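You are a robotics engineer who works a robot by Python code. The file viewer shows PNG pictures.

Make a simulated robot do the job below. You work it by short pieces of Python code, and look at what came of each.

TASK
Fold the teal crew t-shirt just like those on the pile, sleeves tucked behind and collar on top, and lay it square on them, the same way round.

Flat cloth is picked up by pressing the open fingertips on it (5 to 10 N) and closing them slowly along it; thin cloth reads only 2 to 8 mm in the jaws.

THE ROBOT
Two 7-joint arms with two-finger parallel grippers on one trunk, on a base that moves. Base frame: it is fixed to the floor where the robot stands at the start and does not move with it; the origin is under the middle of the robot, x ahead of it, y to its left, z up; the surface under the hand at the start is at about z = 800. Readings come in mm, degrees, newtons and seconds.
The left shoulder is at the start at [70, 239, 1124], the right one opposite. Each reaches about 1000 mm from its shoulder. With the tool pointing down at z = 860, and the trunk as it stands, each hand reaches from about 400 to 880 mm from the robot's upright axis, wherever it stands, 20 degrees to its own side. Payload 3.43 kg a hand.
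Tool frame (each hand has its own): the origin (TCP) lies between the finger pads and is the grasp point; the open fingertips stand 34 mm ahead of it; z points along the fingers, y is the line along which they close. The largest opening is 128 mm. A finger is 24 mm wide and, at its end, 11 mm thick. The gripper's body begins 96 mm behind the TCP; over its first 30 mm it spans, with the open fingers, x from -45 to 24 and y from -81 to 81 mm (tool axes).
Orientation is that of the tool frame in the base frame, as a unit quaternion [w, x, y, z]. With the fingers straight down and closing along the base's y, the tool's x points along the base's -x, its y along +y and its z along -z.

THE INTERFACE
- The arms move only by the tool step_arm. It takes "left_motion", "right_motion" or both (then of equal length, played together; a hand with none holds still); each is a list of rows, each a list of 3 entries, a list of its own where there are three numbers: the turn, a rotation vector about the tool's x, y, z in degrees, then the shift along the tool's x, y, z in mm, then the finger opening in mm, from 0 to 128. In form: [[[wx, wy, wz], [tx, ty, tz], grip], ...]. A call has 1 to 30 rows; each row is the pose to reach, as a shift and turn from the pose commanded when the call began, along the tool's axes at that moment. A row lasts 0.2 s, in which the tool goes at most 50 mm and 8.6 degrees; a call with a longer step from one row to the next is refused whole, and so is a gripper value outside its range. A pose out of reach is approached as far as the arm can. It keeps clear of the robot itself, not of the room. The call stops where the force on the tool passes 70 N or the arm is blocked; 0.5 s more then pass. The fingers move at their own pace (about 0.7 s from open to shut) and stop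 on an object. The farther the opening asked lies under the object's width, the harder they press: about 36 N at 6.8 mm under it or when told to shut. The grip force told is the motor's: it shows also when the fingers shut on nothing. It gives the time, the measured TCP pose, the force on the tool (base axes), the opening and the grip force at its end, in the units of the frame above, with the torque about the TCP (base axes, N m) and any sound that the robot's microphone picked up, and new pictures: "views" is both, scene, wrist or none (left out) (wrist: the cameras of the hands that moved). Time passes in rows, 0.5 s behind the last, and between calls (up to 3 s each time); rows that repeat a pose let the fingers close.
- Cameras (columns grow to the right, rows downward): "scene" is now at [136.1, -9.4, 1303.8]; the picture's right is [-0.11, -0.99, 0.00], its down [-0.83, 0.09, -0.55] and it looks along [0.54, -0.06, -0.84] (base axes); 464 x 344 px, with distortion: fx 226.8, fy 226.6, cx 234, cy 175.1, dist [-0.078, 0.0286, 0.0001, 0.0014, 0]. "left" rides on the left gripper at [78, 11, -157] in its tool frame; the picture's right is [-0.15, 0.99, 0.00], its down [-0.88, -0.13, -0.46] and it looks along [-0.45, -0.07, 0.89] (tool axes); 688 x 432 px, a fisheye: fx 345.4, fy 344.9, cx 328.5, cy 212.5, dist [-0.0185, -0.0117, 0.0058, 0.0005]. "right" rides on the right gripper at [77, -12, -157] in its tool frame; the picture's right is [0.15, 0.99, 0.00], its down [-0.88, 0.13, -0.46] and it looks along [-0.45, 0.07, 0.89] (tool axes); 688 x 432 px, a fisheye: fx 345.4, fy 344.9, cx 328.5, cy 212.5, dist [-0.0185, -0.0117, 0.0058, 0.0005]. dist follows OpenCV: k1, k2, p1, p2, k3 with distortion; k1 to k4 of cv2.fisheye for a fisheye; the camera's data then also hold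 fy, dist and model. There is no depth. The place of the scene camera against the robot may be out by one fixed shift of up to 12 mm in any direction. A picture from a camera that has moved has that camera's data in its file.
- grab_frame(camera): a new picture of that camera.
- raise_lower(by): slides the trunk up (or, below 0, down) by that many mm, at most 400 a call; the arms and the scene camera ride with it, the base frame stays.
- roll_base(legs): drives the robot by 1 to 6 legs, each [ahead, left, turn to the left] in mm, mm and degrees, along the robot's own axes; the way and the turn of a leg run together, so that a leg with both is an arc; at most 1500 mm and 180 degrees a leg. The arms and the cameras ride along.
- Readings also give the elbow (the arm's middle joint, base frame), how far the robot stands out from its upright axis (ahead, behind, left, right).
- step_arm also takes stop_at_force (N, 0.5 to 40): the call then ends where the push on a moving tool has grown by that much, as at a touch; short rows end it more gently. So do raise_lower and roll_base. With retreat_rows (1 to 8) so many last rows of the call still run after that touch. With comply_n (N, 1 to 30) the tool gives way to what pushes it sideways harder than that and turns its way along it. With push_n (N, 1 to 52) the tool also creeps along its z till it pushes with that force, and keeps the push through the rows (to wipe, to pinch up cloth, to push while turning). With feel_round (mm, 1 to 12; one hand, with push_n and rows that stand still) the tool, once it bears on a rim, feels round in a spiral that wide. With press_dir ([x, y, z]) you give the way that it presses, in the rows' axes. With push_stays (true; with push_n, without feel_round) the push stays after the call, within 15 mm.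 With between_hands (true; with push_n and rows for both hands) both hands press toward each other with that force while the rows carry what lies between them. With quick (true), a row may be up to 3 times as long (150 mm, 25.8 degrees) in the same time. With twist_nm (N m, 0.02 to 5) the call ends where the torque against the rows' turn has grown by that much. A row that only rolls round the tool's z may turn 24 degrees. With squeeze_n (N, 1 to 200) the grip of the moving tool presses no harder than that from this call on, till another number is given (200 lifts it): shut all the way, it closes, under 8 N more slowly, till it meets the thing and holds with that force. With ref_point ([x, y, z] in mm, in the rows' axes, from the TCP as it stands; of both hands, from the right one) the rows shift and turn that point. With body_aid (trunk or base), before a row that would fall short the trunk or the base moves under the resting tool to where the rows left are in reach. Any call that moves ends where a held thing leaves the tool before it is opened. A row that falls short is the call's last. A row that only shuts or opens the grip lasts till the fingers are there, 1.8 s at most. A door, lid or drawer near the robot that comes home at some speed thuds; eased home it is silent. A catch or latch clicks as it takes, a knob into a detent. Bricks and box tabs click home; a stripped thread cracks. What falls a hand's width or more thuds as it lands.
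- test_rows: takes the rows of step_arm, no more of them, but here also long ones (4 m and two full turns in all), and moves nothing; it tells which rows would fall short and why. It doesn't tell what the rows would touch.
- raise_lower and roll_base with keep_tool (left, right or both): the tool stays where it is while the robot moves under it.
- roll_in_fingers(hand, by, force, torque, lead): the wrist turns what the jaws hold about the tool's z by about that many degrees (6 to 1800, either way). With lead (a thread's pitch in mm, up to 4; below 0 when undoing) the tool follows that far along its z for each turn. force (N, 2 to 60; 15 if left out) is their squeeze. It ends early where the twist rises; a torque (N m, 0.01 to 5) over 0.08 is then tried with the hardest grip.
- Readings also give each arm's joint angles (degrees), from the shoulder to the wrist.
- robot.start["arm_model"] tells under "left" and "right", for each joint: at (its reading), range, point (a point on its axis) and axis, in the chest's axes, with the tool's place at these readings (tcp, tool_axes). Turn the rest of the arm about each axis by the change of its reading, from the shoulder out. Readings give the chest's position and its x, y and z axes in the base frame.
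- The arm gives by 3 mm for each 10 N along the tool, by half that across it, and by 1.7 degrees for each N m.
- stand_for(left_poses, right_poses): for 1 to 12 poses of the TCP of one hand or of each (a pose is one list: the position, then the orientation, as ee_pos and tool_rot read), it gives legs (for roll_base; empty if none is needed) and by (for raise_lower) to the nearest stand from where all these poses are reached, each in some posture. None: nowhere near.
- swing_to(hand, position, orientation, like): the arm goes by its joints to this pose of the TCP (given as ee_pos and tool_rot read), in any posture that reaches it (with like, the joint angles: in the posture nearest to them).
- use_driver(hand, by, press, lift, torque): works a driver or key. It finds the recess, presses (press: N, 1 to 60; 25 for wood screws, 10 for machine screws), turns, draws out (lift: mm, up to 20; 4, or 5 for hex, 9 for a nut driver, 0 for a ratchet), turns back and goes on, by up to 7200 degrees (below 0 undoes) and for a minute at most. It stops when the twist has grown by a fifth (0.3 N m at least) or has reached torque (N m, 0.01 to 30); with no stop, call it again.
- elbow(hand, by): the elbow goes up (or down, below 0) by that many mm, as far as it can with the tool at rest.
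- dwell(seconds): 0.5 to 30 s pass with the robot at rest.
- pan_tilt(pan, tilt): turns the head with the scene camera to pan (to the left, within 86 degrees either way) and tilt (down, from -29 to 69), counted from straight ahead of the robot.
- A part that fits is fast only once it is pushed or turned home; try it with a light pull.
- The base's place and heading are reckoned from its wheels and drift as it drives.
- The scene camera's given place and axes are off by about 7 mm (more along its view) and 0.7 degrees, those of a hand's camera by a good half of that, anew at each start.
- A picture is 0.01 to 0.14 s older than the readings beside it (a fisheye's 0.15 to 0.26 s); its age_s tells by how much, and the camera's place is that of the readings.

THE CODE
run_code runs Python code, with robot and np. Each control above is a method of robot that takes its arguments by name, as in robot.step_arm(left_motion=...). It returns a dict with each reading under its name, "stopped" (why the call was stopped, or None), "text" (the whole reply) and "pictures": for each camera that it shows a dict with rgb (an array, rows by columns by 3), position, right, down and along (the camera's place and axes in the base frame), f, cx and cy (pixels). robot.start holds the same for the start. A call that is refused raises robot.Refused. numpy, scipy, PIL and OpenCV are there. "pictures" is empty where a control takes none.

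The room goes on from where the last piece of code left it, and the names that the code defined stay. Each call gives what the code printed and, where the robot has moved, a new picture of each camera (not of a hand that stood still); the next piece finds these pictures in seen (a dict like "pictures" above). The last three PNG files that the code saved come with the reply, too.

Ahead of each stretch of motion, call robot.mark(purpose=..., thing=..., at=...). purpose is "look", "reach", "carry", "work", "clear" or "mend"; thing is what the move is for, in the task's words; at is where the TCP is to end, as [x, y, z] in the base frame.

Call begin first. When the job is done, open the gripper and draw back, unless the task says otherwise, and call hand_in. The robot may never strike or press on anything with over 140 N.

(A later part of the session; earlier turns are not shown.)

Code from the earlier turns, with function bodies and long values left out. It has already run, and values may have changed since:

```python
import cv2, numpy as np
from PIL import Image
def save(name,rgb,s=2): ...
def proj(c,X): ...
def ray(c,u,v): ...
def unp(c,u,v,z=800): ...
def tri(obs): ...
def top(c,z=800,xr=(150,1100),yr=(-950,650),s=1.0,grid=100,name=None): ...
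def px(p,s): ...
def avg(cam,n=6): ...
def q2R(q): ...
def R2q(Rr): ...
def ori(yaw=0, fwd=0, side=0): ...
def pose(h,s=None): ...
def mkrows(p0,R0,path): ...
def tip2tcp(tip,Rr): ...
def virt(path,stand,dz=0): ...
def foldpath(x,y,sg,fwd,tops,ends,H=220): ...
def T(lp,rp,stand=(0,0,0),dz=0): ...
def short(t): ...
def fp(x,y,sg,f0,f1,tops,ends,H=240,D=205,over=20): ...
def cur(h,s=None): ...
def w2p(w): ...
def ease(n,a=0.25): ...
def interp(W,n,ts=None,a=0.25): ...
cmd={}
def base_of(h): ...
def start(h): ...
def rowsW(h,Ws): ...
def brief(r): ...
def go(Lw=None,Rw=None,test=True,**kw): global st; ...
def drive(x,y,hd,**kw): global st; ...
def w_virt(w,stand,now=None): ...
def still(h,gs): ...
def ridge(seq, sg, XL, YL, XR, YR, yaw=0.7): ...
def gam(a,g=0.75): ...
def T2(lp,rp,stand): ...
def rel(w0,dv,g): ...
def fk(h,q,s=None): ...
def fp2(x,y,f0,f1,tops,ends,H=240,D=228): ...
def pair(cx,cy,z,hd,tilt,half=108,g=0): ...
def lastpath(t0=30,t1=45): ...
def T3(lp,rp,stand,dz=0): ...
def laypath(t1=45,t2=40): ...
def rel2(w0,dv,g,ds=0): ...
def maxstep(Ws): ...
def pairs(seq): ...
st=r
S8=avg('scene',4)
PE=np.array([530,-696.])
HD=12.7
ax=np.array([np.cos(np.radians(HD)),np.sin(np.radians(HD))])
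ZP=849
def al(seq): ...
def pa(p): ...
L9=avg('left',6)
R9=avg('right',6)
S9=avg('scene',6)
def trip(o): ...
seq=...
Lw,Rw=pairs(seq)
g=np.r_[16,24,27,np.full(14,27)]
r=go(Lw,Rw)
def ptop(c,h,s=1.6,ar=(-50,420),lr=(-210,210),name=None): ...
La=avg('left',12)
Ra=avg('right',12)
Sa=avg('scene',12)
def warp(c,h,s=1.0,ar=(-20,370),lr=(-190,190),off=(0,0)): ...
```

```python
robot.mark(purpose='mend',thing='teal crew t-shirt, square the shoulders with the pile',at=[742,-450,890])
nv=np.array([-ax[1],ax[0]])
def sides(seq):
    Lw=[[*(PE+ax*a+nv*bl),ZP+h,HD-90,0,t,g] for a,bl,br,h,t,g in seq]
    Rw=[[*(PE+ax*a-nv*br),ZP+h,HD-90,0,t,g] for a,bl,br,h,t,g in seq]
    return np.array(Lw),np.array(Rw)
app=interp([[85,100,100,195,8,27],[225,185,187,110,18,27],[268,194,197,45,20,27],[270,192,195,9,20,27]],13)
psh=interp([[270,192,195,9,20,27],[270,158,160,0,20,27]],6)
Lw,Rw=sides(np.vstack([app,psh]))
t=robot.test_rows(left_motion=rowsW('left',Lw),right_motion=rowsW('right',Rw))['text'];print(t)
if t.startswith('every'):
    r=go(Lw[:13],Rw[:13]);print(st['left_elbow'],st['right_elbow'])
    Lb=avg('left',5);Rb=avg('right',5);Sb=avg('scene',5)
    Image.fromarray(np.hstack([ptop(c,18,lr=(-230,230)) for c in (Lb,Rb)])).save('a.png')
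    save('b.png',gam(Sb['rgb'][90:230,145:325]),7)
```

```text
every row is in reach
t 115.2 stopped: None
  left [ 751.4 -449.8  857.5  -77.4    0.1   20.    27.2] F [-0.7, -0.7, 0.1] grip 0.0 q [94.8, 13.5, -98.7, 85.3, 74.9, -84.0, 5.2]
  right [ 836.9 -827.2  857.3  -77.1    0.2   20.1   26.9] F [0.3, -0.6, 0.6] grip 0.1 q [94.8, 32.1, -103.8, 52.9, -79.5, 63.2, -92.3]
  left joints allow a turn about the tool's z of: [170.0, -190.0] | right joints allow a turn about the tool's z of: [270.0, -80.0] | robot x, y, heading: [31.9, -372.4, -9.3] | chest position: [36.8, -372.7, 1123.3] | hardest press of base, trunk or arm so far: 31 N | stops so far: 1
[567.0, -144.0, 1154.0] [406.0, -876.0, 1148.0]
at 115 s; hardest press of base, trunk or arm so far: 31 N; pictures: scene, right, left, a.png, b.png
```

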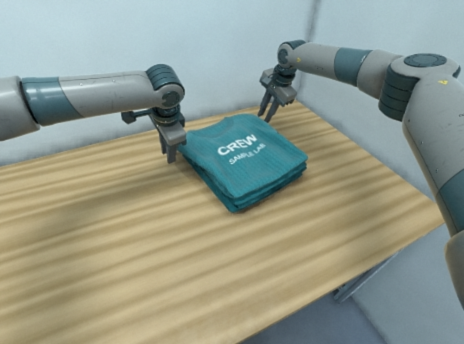

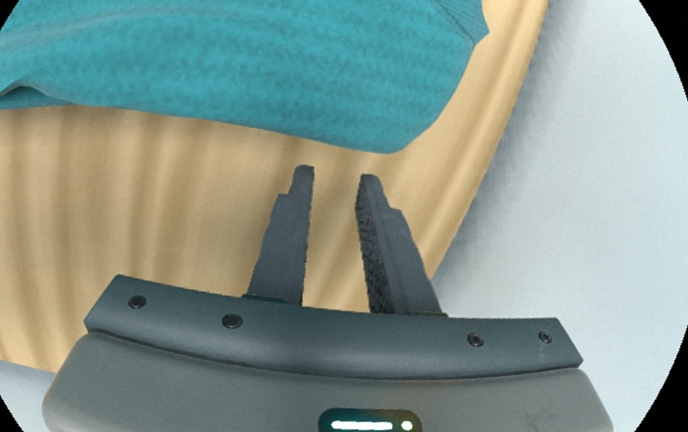

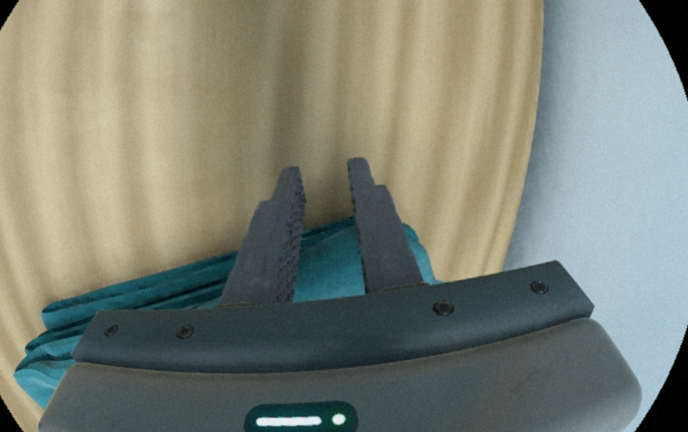

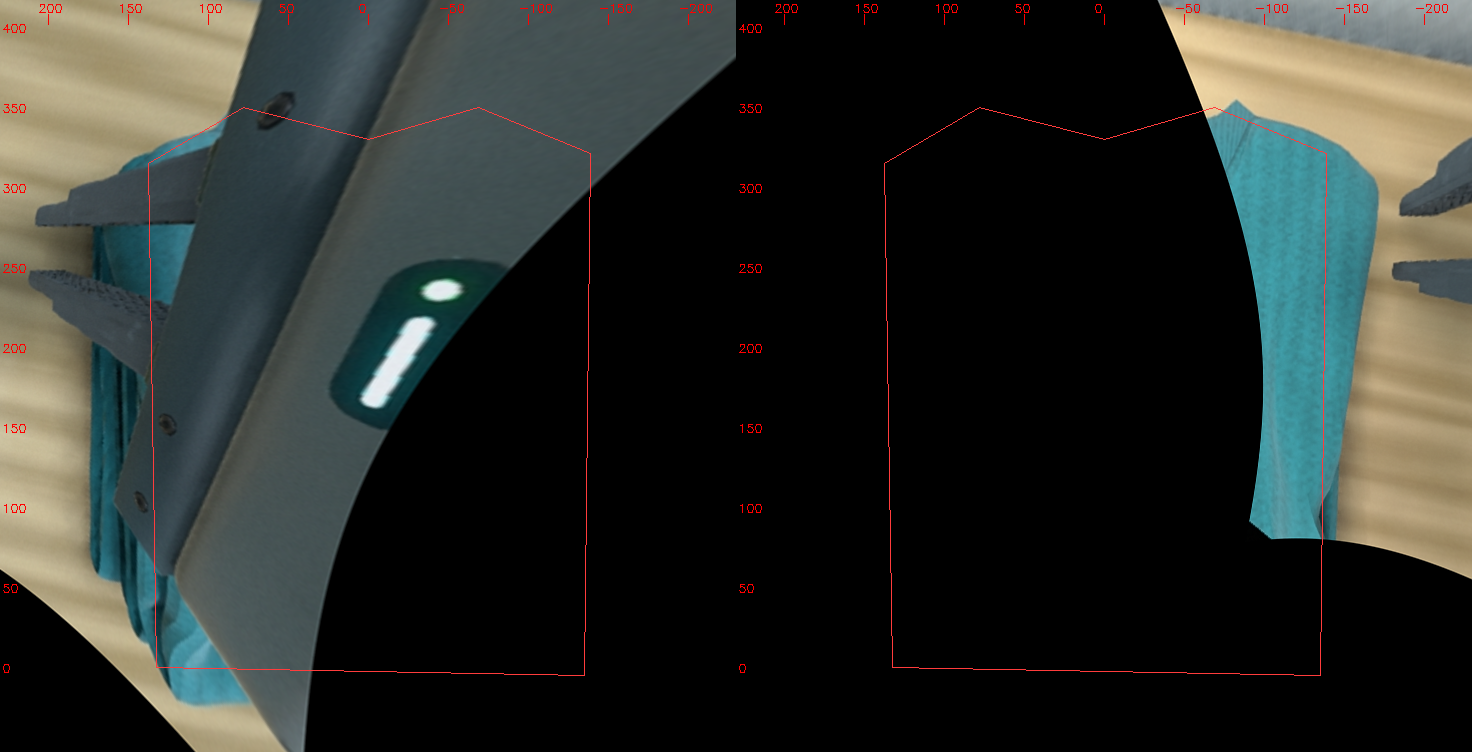

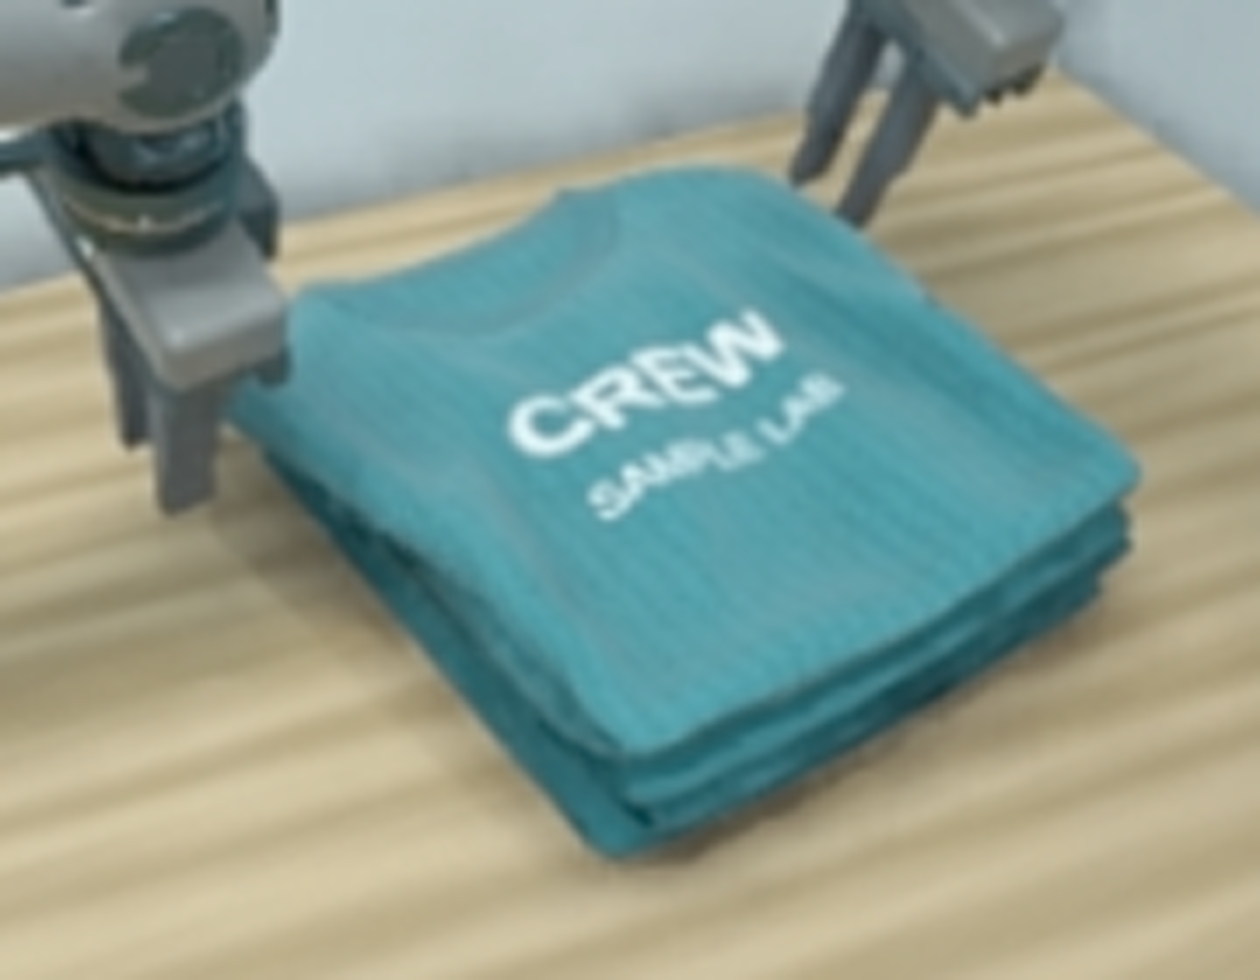

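```python
robot.mark(purpose='mend',thing='teal crew t-shirt, square the shoulders with the pile',at=[747,-484,873])
psh=interp([[270,192,195,9,20,27],[270,181,186,-1,20,27],[270,158,161,-8,20,27]],9)
r=go(*sides(psh))
Lb=avg('left',5);Rb=avg('right',5);Sb=avg('scene',5)
save('b.png',gam(Sb['rgb'][90:230,145:325]),7)
save('a.png',gam(np.hstack([Lb['rgb'][100:330,180:480],Rb['rgb'][0:230,220:520]])),2.5)
```

```text
t 117.5 stopped: None
  left [ 758.7 -482.5  840.4  -77.4    0.    20.1   27.2] F [-0.4, 0.4, 0.0] grip 0.1 q [92.8, 8.8, -98.7, 79.0, 74.0, -83.1, 4.0]
  right [ 828.9 -794.1  841.3  -77.1    0.2   20.1   26.9] F [0.2, -1.1, 0.4] grip 0.1 q [94.6, 32.3, -105.0, 59.5, -82.2, 60.9, -85.3]
  left joints allow a turn about the tool's z of: [170.0, -190.0] | right joints allow a turn about the tool's z of: [260.0, -80.0] | robot x, y, heading: [31.9, -372.4, -9.3] | chest position: [36.8, -372.8, 1123.3] | hardest press of base, trunk or arm so far: 31 N | stops so far: 1
at 118 s; hardest press of base, trunk or arm so far: 31 N; pictures: scene, right, left, b.png, a.png
```

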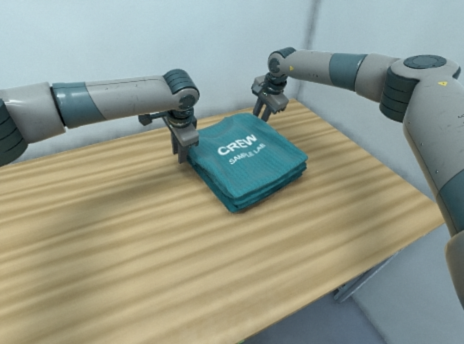

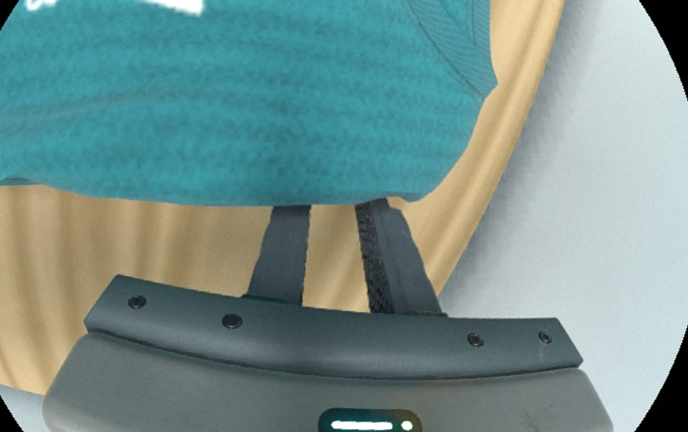

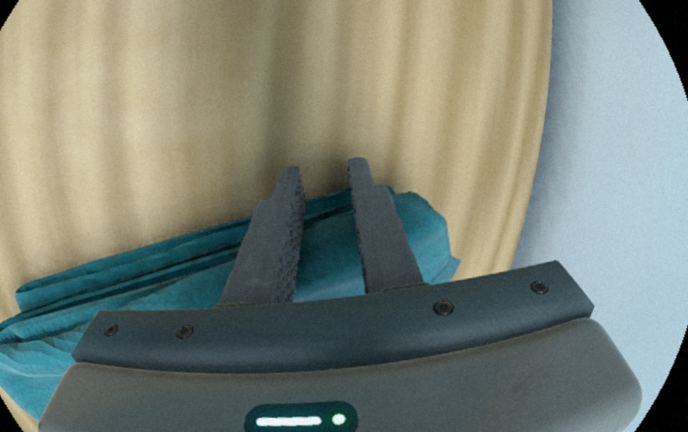

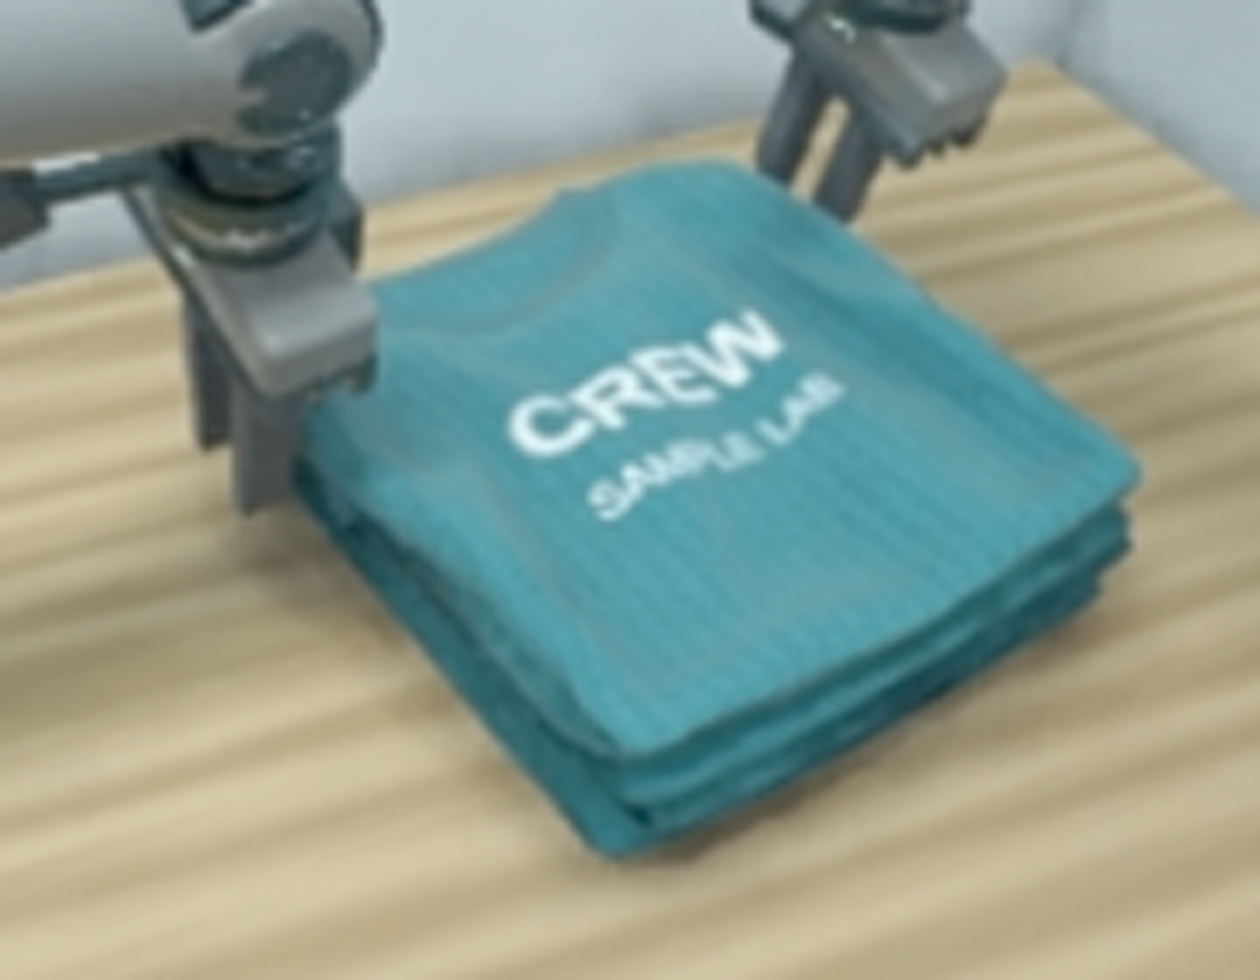

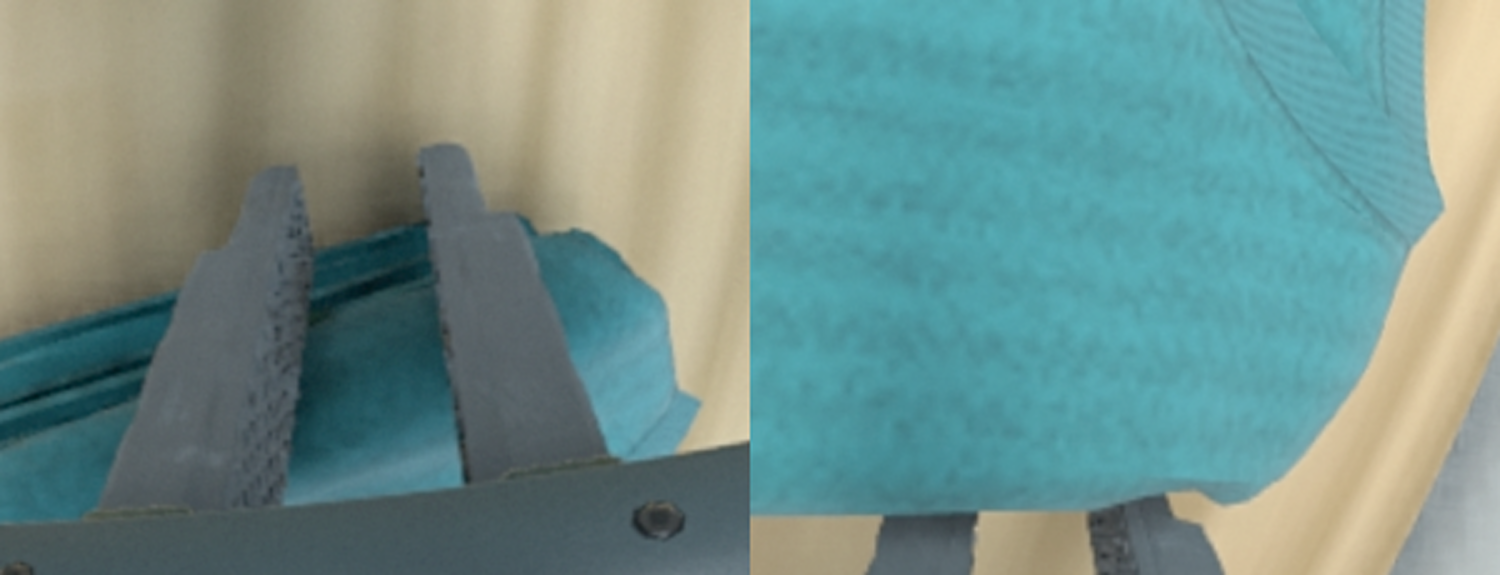

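```python
robot.mark(purpose='clear',thing='teal crew t-shirt on the pile',at=[735,-445,915])
out=interp([[270,158,161,-8,20,27],[270,186,190,-7,20,27],[266,198,201,35,20,27]],8)
r=go(*sides(out))
Lc_=avg('left',5);Rc_=avg('right',5);Sc=avg('scene',5)
Image.fromarray(np.hstack([ptop(c,15,lr=(-230,230)) for c in (Lc_,Rc_)])).save('a.png')
save('b.png',gam(Sc['rgb'][90:230,145:325]),7)
```

```text
t 119.7 stopped: None
  left [ 745.8 -444.5  883.5  -77.4    0.1   20.    27.2] F [-0.5, -0.3, 0.3] grip 0.0 q [96.8, 14.5, -97.5, 87.1, 76.6, -85.9, 5.3]
  right [ 833.8 -833.7  884.2  -77.1    0.2   20.1   26.9] F [-0.3, -0.3, -0.3] grip 0.0 q [96.6, 32.9, -102.6, 53.2, -79.5, 65.8, -92.7]
  left joints allow a turn about the tool's z of: [170.0, -170.0] | right joints allow a turn about the tool's z of: [270.0, -70.0] | robot x, y, heading: [31.9, -372.4, -9.3] | chest position: [36.8, -372.6, 1123.1] | hardest press of base, trunk or arm so far: 31 N | stops so far: 1
at 120 s; hardest press of base, trunk or arm so far: 31 N; pictures: scene, right, left, a.png, b.png
```

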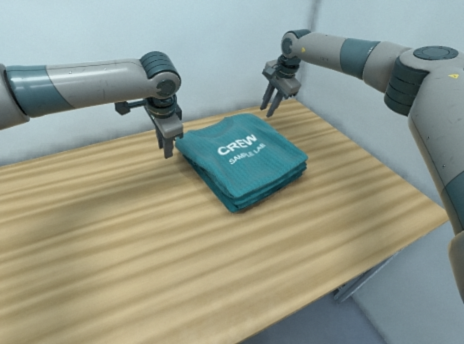

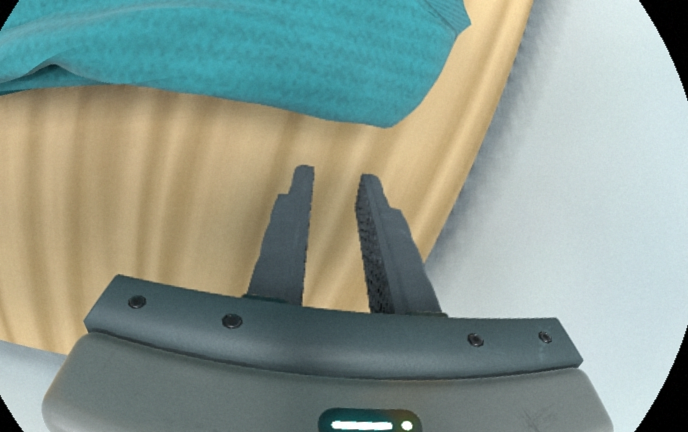

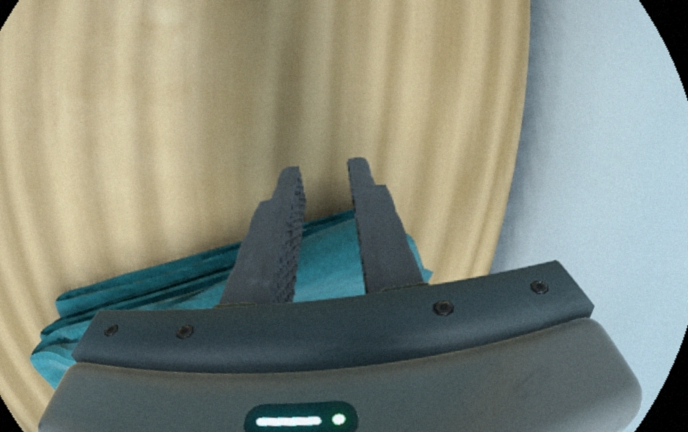

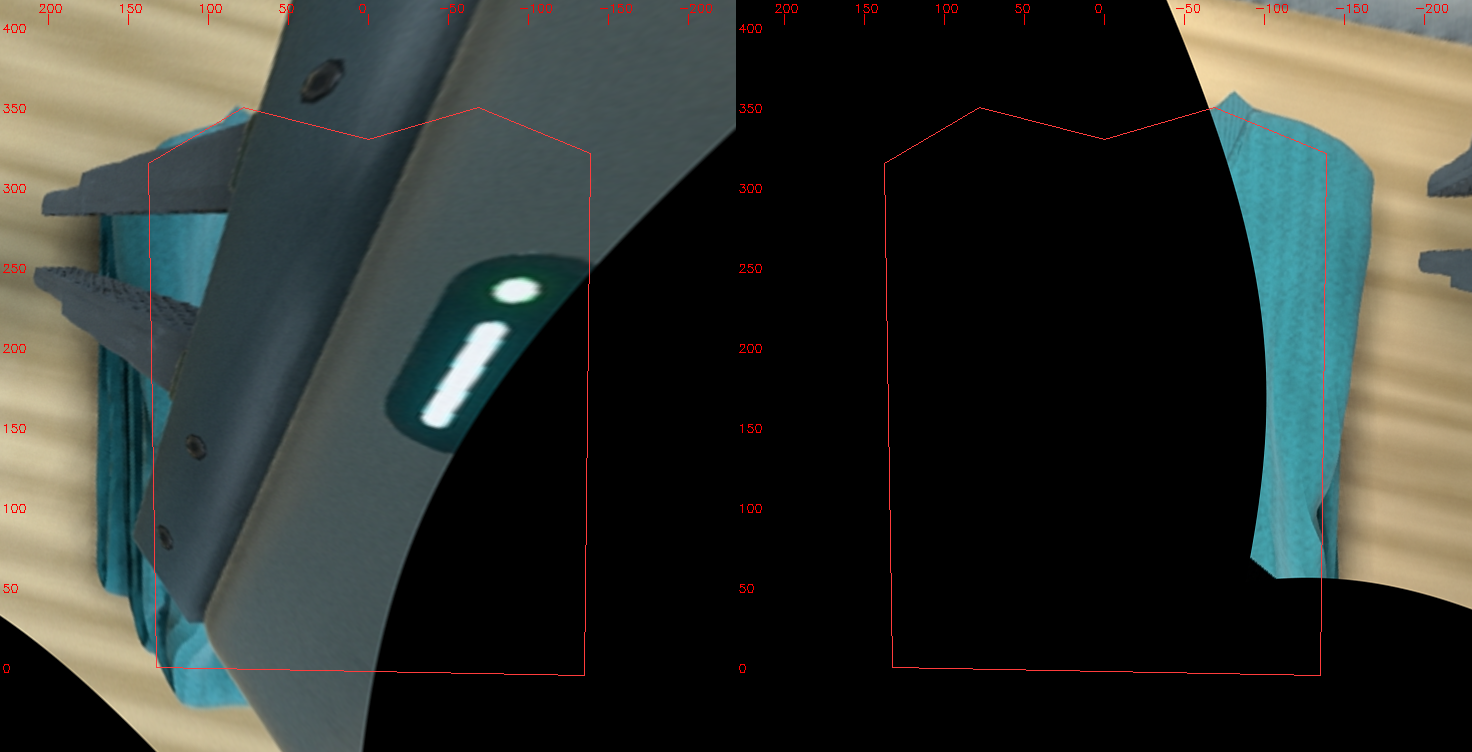

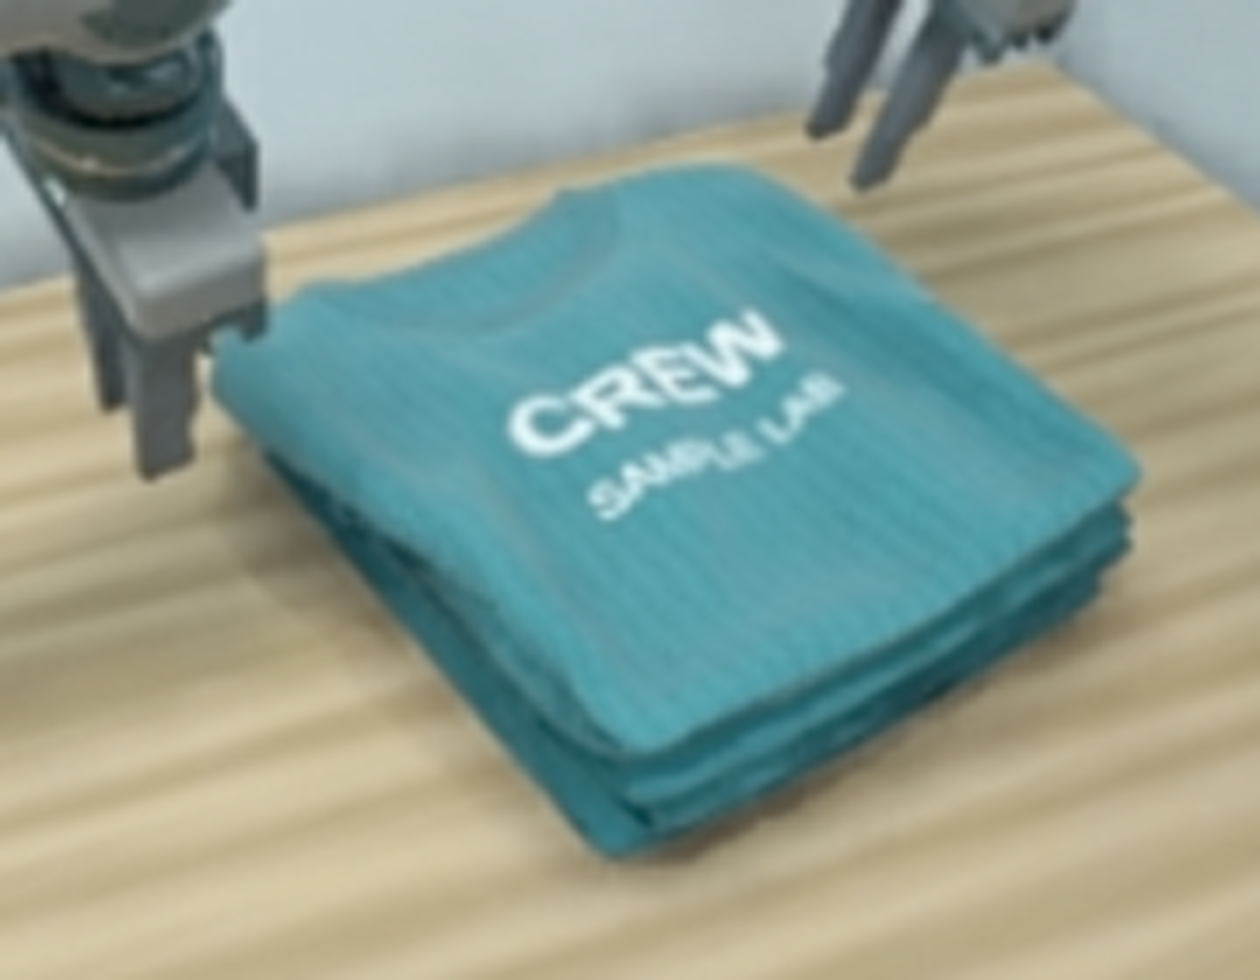

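```python
robot.mark(purpose='mend',thing='teal crew t-shirt, tuck the shoulder folds in',at=[760,-497,892])
a1=interp([[266,198,201,35,20,27],[272,188,194,12,13,27],[274,174,183,4,10,27]],5)
a2=interp([[274,174,183,4,10,27],[274,159,162,5,10,27],[274,142,142,10,10,27]],9,a=0.15)
Lw,Rw=sides(np.vstack([a1,a2]))
t=robot.test_rows(left_motion=rowsW('left',Lw),right_motion=rowsW('right',Rw))['text'];print(t)
if t.startswith('every'):
    r=go(Lw,Rw,stop_at_force=5)
    Lb=avg('left',5);Rb=avg('right',5);Sb=avg('scene',5)
    save('b.png',gam(Sb['rgb'][90:230,145:325]),7)
    save('a.png',gam(np.hstack([Lb['rgb'][100:330,180:480],Rb['rgb'][50:280,220:520]])),2.5)
```

```text
every row is in reach
t 123.8 stopped: stopped in row 13 (right hand): the force on the tool changed by as much as was asked; the commanded pose now lies on the row's line, as far along as the tool got
  left [ 764.  -487.9  854.9  -77.3    0.1   10.    27.2] F [0.2, -0.8, -0.1] grip 0.0 q [93.1, 7.1, -95.6, 67.9, 84.7, -84.9, -6.9]
  right [ 831.3 -784.2  856.5  -77.1    0.1   10.    26.9] F [-0.2, -0.5, 0.7] grip 0.1 q [95.4, 22.5, -106.0, 42.3, -75.9, 74.1, -93.6]
  left joints allow a turn about the tool's z of: [160.0, -180.0] | right joints allow a turn about the tool's z of: [270.0, -70.0] | robot x, y, heading: [31.9, -372.4, -9.3] | chest position: [37.2, -372.5, 1122.8] | hardest press of base, trunk or arm so far: 31 N | stops so far: 1 | stopped in row 13 (right hand): the force on the tool changed by as much as was asked; the commanded pose now lies on the row's line, as far along as the tool got
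at 124 s; hardest press of base, trunk or arm so far: 31 N; pictures: scene, right, left, b.png, a.png
```

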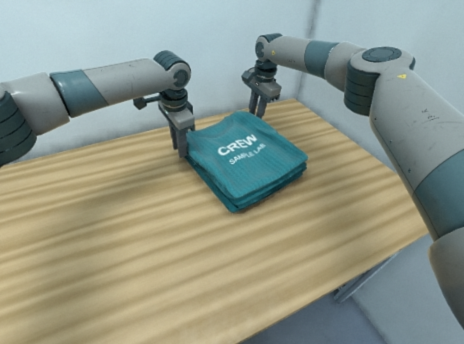

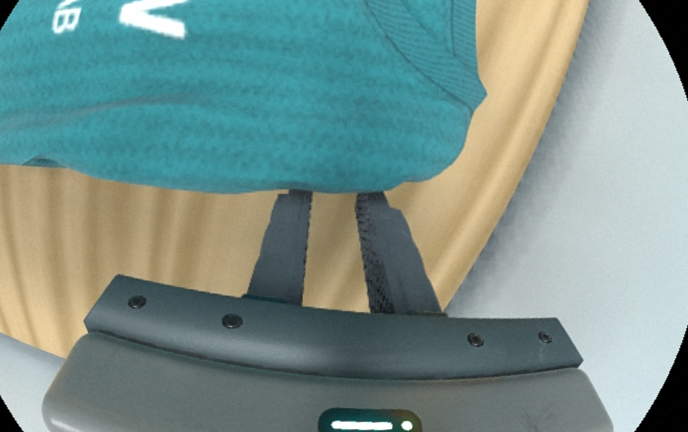

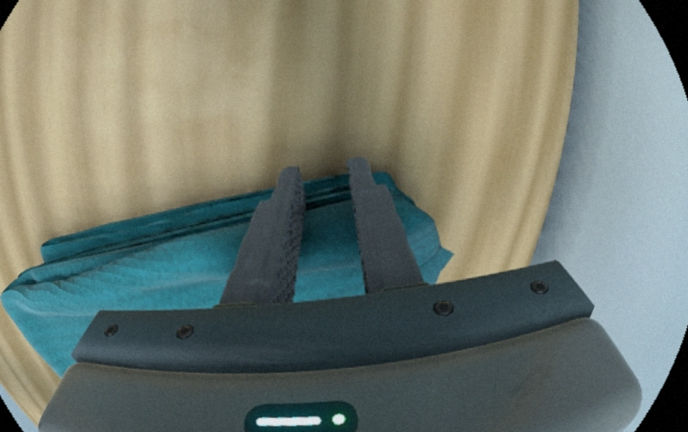

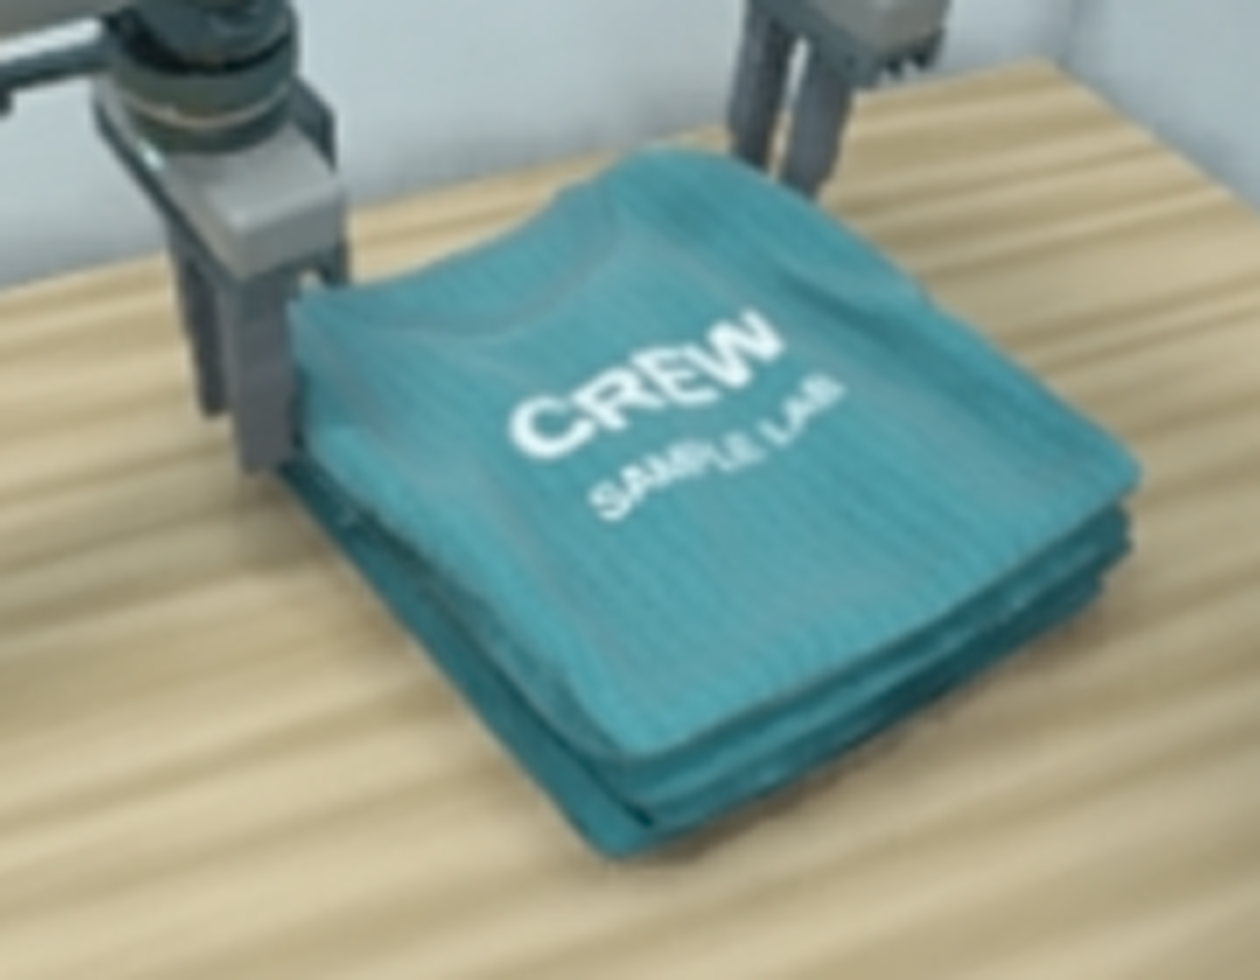

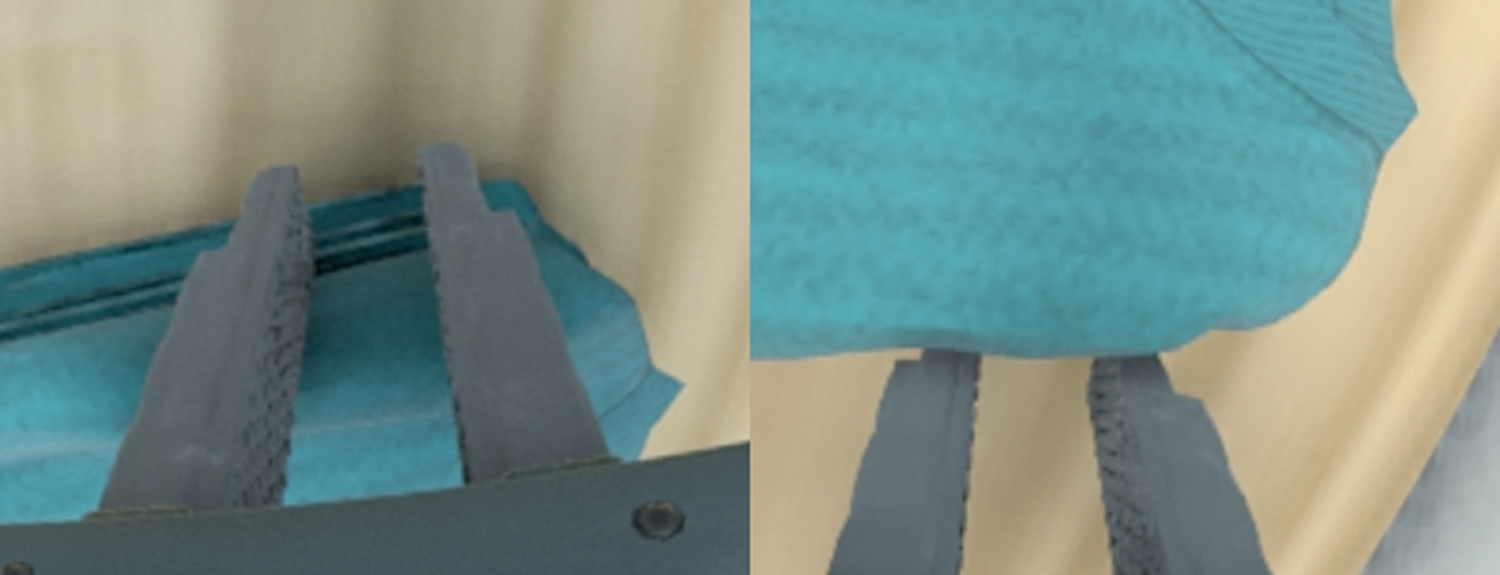

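```python
robot.mark(purpose='clear',thing='teal crew t-shirt on the pile',at=[600,-540,1090])
cmd.clear()
l=pa(cur('left')[:3]);rr=pa(cur('right')[:3]);print(l,rr)
out=np.vstack([interp([[274,l[1],-rr[1],6.5,10,27],[274,168,170,1,10,27],[273,188,192,3,10,27],[255,200,204,60,10,40],[95,135,135,210,6,70]],19,ts=[0,0.16,0.3,0.52,1],a=0.2)])
Lw,Rw=sides(out);print(maxstep(Lw))
r=go(Lw,Rw);print(st['left_elbow'],st['right_elbow'])
Ld=avg('left',8);Rd=avg('right',8);Sd=avg('scene',8)
Image.fromarray(np.hstack([ptop(c,18) for c in (Ld,Rd)])).save('a.png')
save('b.png',gam(Sd['rgb'][90:230,145:325]),7)
```

```text
[274.  151.5   5.9] [ 274.5 -152.3    7.5]
(np.float64(35.243972589118364), np.float64(0.7371686324788326))
t 128.5 stopped: None
  left [ 593.2 -544.3 1058.6  -77.4   -0.2    6.3   68.8] F [0.5, -0.5, -0.4] grip 0.0 q [109.4, 3.3, -84.3, 83.2, 102.2, -100.2, 13.0]
  right [ 651.5 -806.3 1057.7  -77.6   -0.1    5.8   70.7] F [0.3, -0.4, -0.6] grip 0.0 q [118.5, 43.9, -105.3, 81.8, -72.3, 92.0, -75.1]
  left joints allow a turn about the tool's z of: [180.0, -190.0] | right joints allow a turn about the tool's z of: [260.0, -90.0] | robot x, y, heading: [31.9, -372.4, -9.3] | chest position: [35.9, -373.2, 1123.0] | hardest press of base, trunk or arm so far: 31 N | stops so far: 1
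[536.0, -217.0, 1269.1] [310.0, -935.0, 1274.0]
at 128 s; hardest press of base, trunk or arm so far: 31 N; pictures: scene, right, left, a.png, b.png
```

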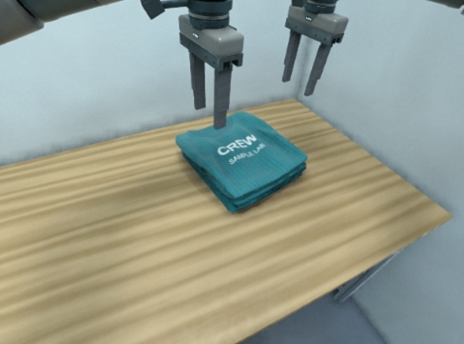

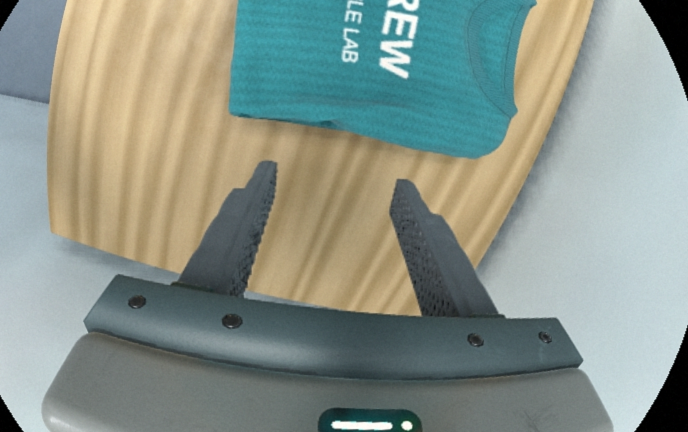

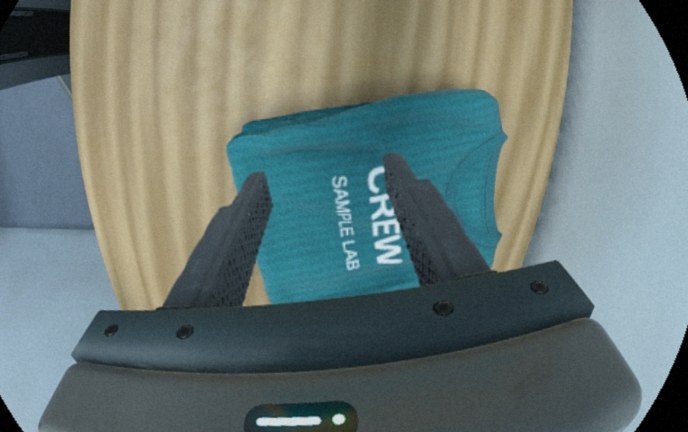

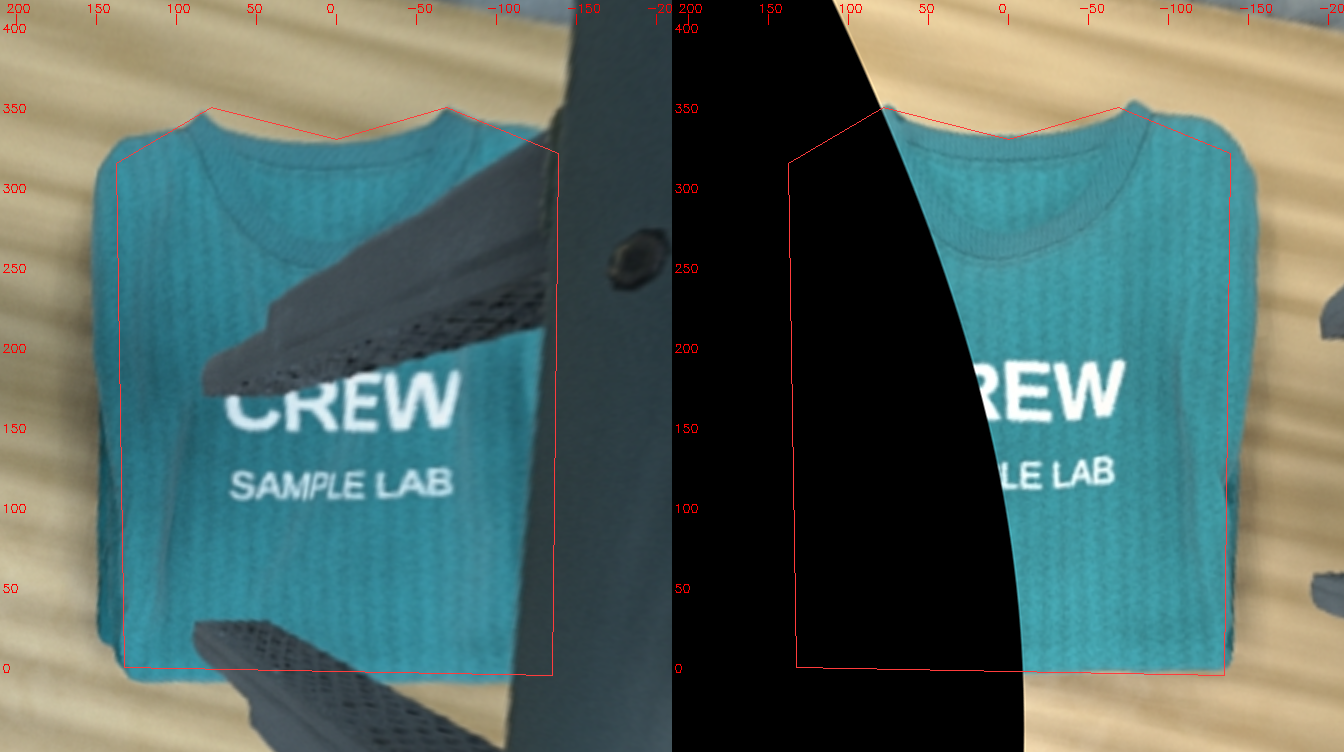

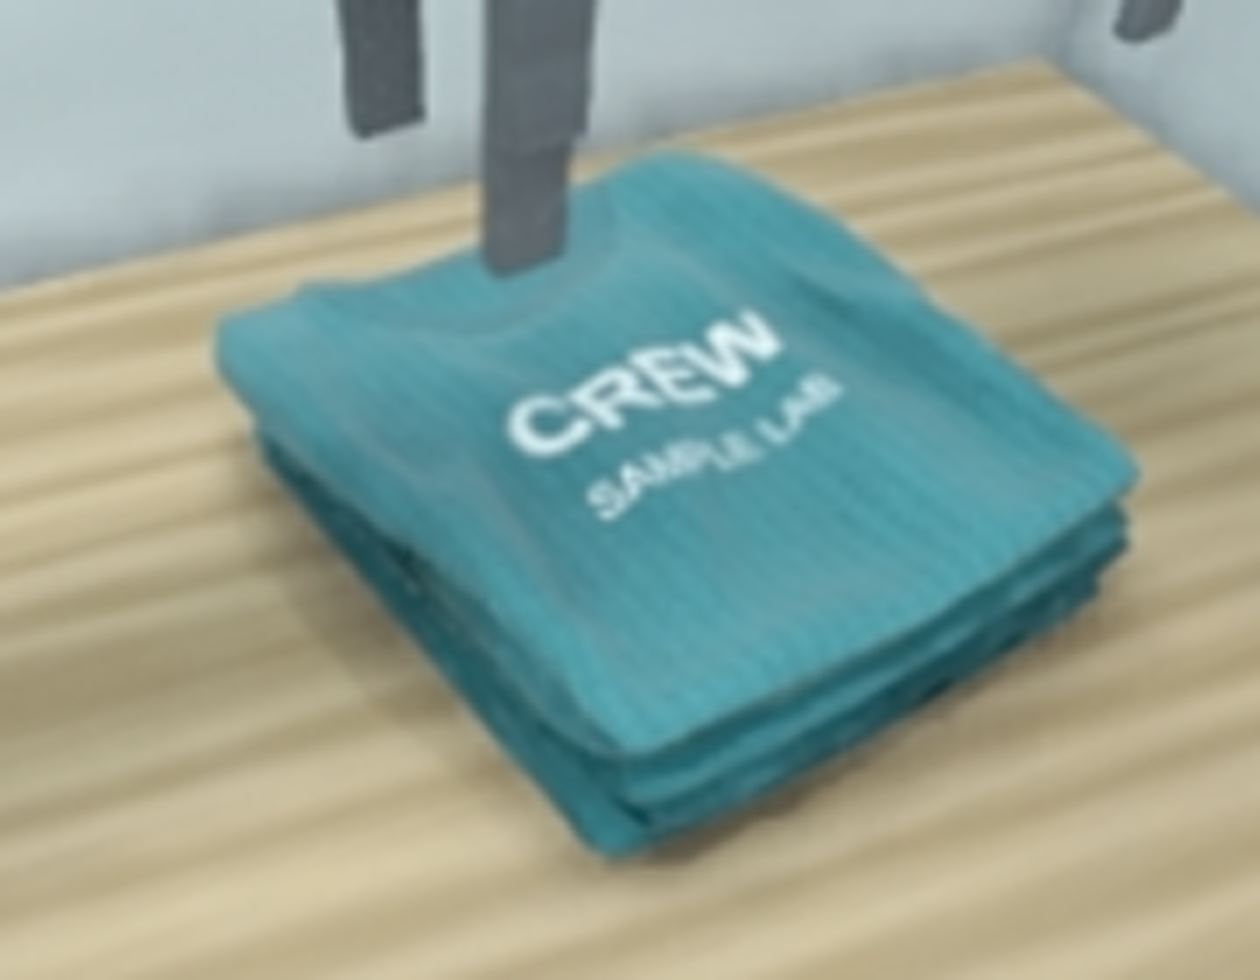

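```python
def along_ray(c,u,v,al_):
    d=ray(c,u,v);t=(al_-(c['position'][:2]-PE)@ax)/(d[:2]@ax);return pa(c['position']+d*t)
for a in (300,320,335): print('R shoulder top',along_ray(Sd,240.5,111.3,a),' before',along_ray(Sa,251,113.5,a),' pile corner',along_ray(S8 if False else Sd,242.5,119,a))
for a in (300,320,335): print('L shoulder top',along_ray(Sd,180,134.5,a))
d=cv2.absdiff(Sd['rgb'],S8['rgb'])
save('a.png',gam(np.hstack([S8['rgb'][150:225,190:320],Sd['rgb'][150:225,190:320]])),6)
save('b.png',gam(Rd['rgb'][0:180,210:560]),4)
```

```text
R shoulder top [ 300.  -104.1   53. ]  before [ 300.  -154.7   26.6]  pile corner [ 300.  -114.4   17.2]
R shoulder top [ 320.  -119.5   38.7]  before [ 320.  -171.8   11.4]  pile corner [ 320.  -130.1    1.7]
R shoulder top [ 335.  -131.1   28. ]  before [ 335.  -184.7    0. ]  pile corner [ 335. -142.  -10.]
L shoulder top [300.  138.2  51.6]
L shoulder top [320.  131.   37.3]
L shoulder top [335.  125.6  26.5]
at 128 s; hardest press of base, trunk or arm so far: 31 N; pictures: a.png, b.png
```

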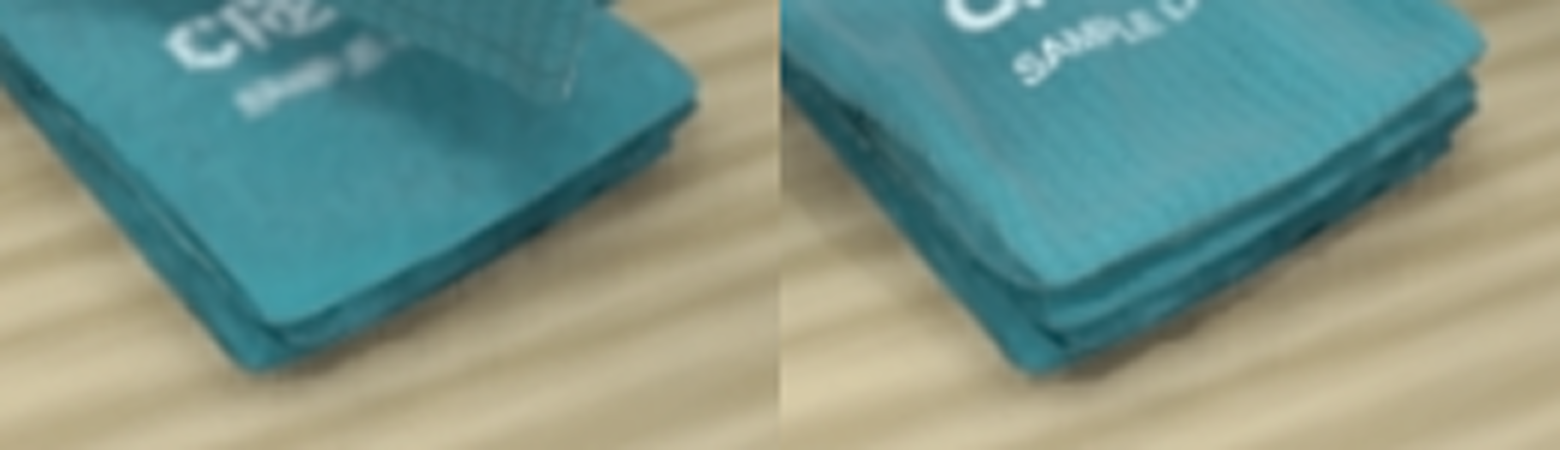

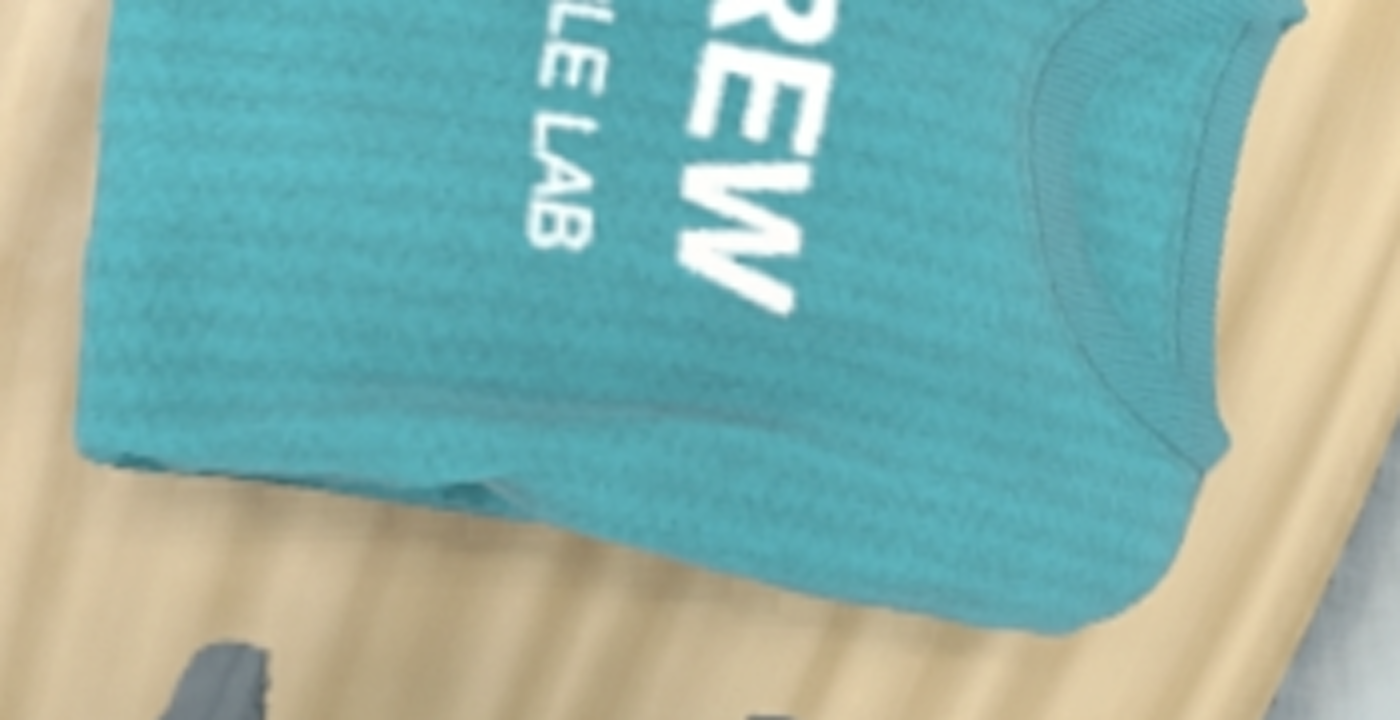

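Request:
hand_in()

```text
Handed in.
```

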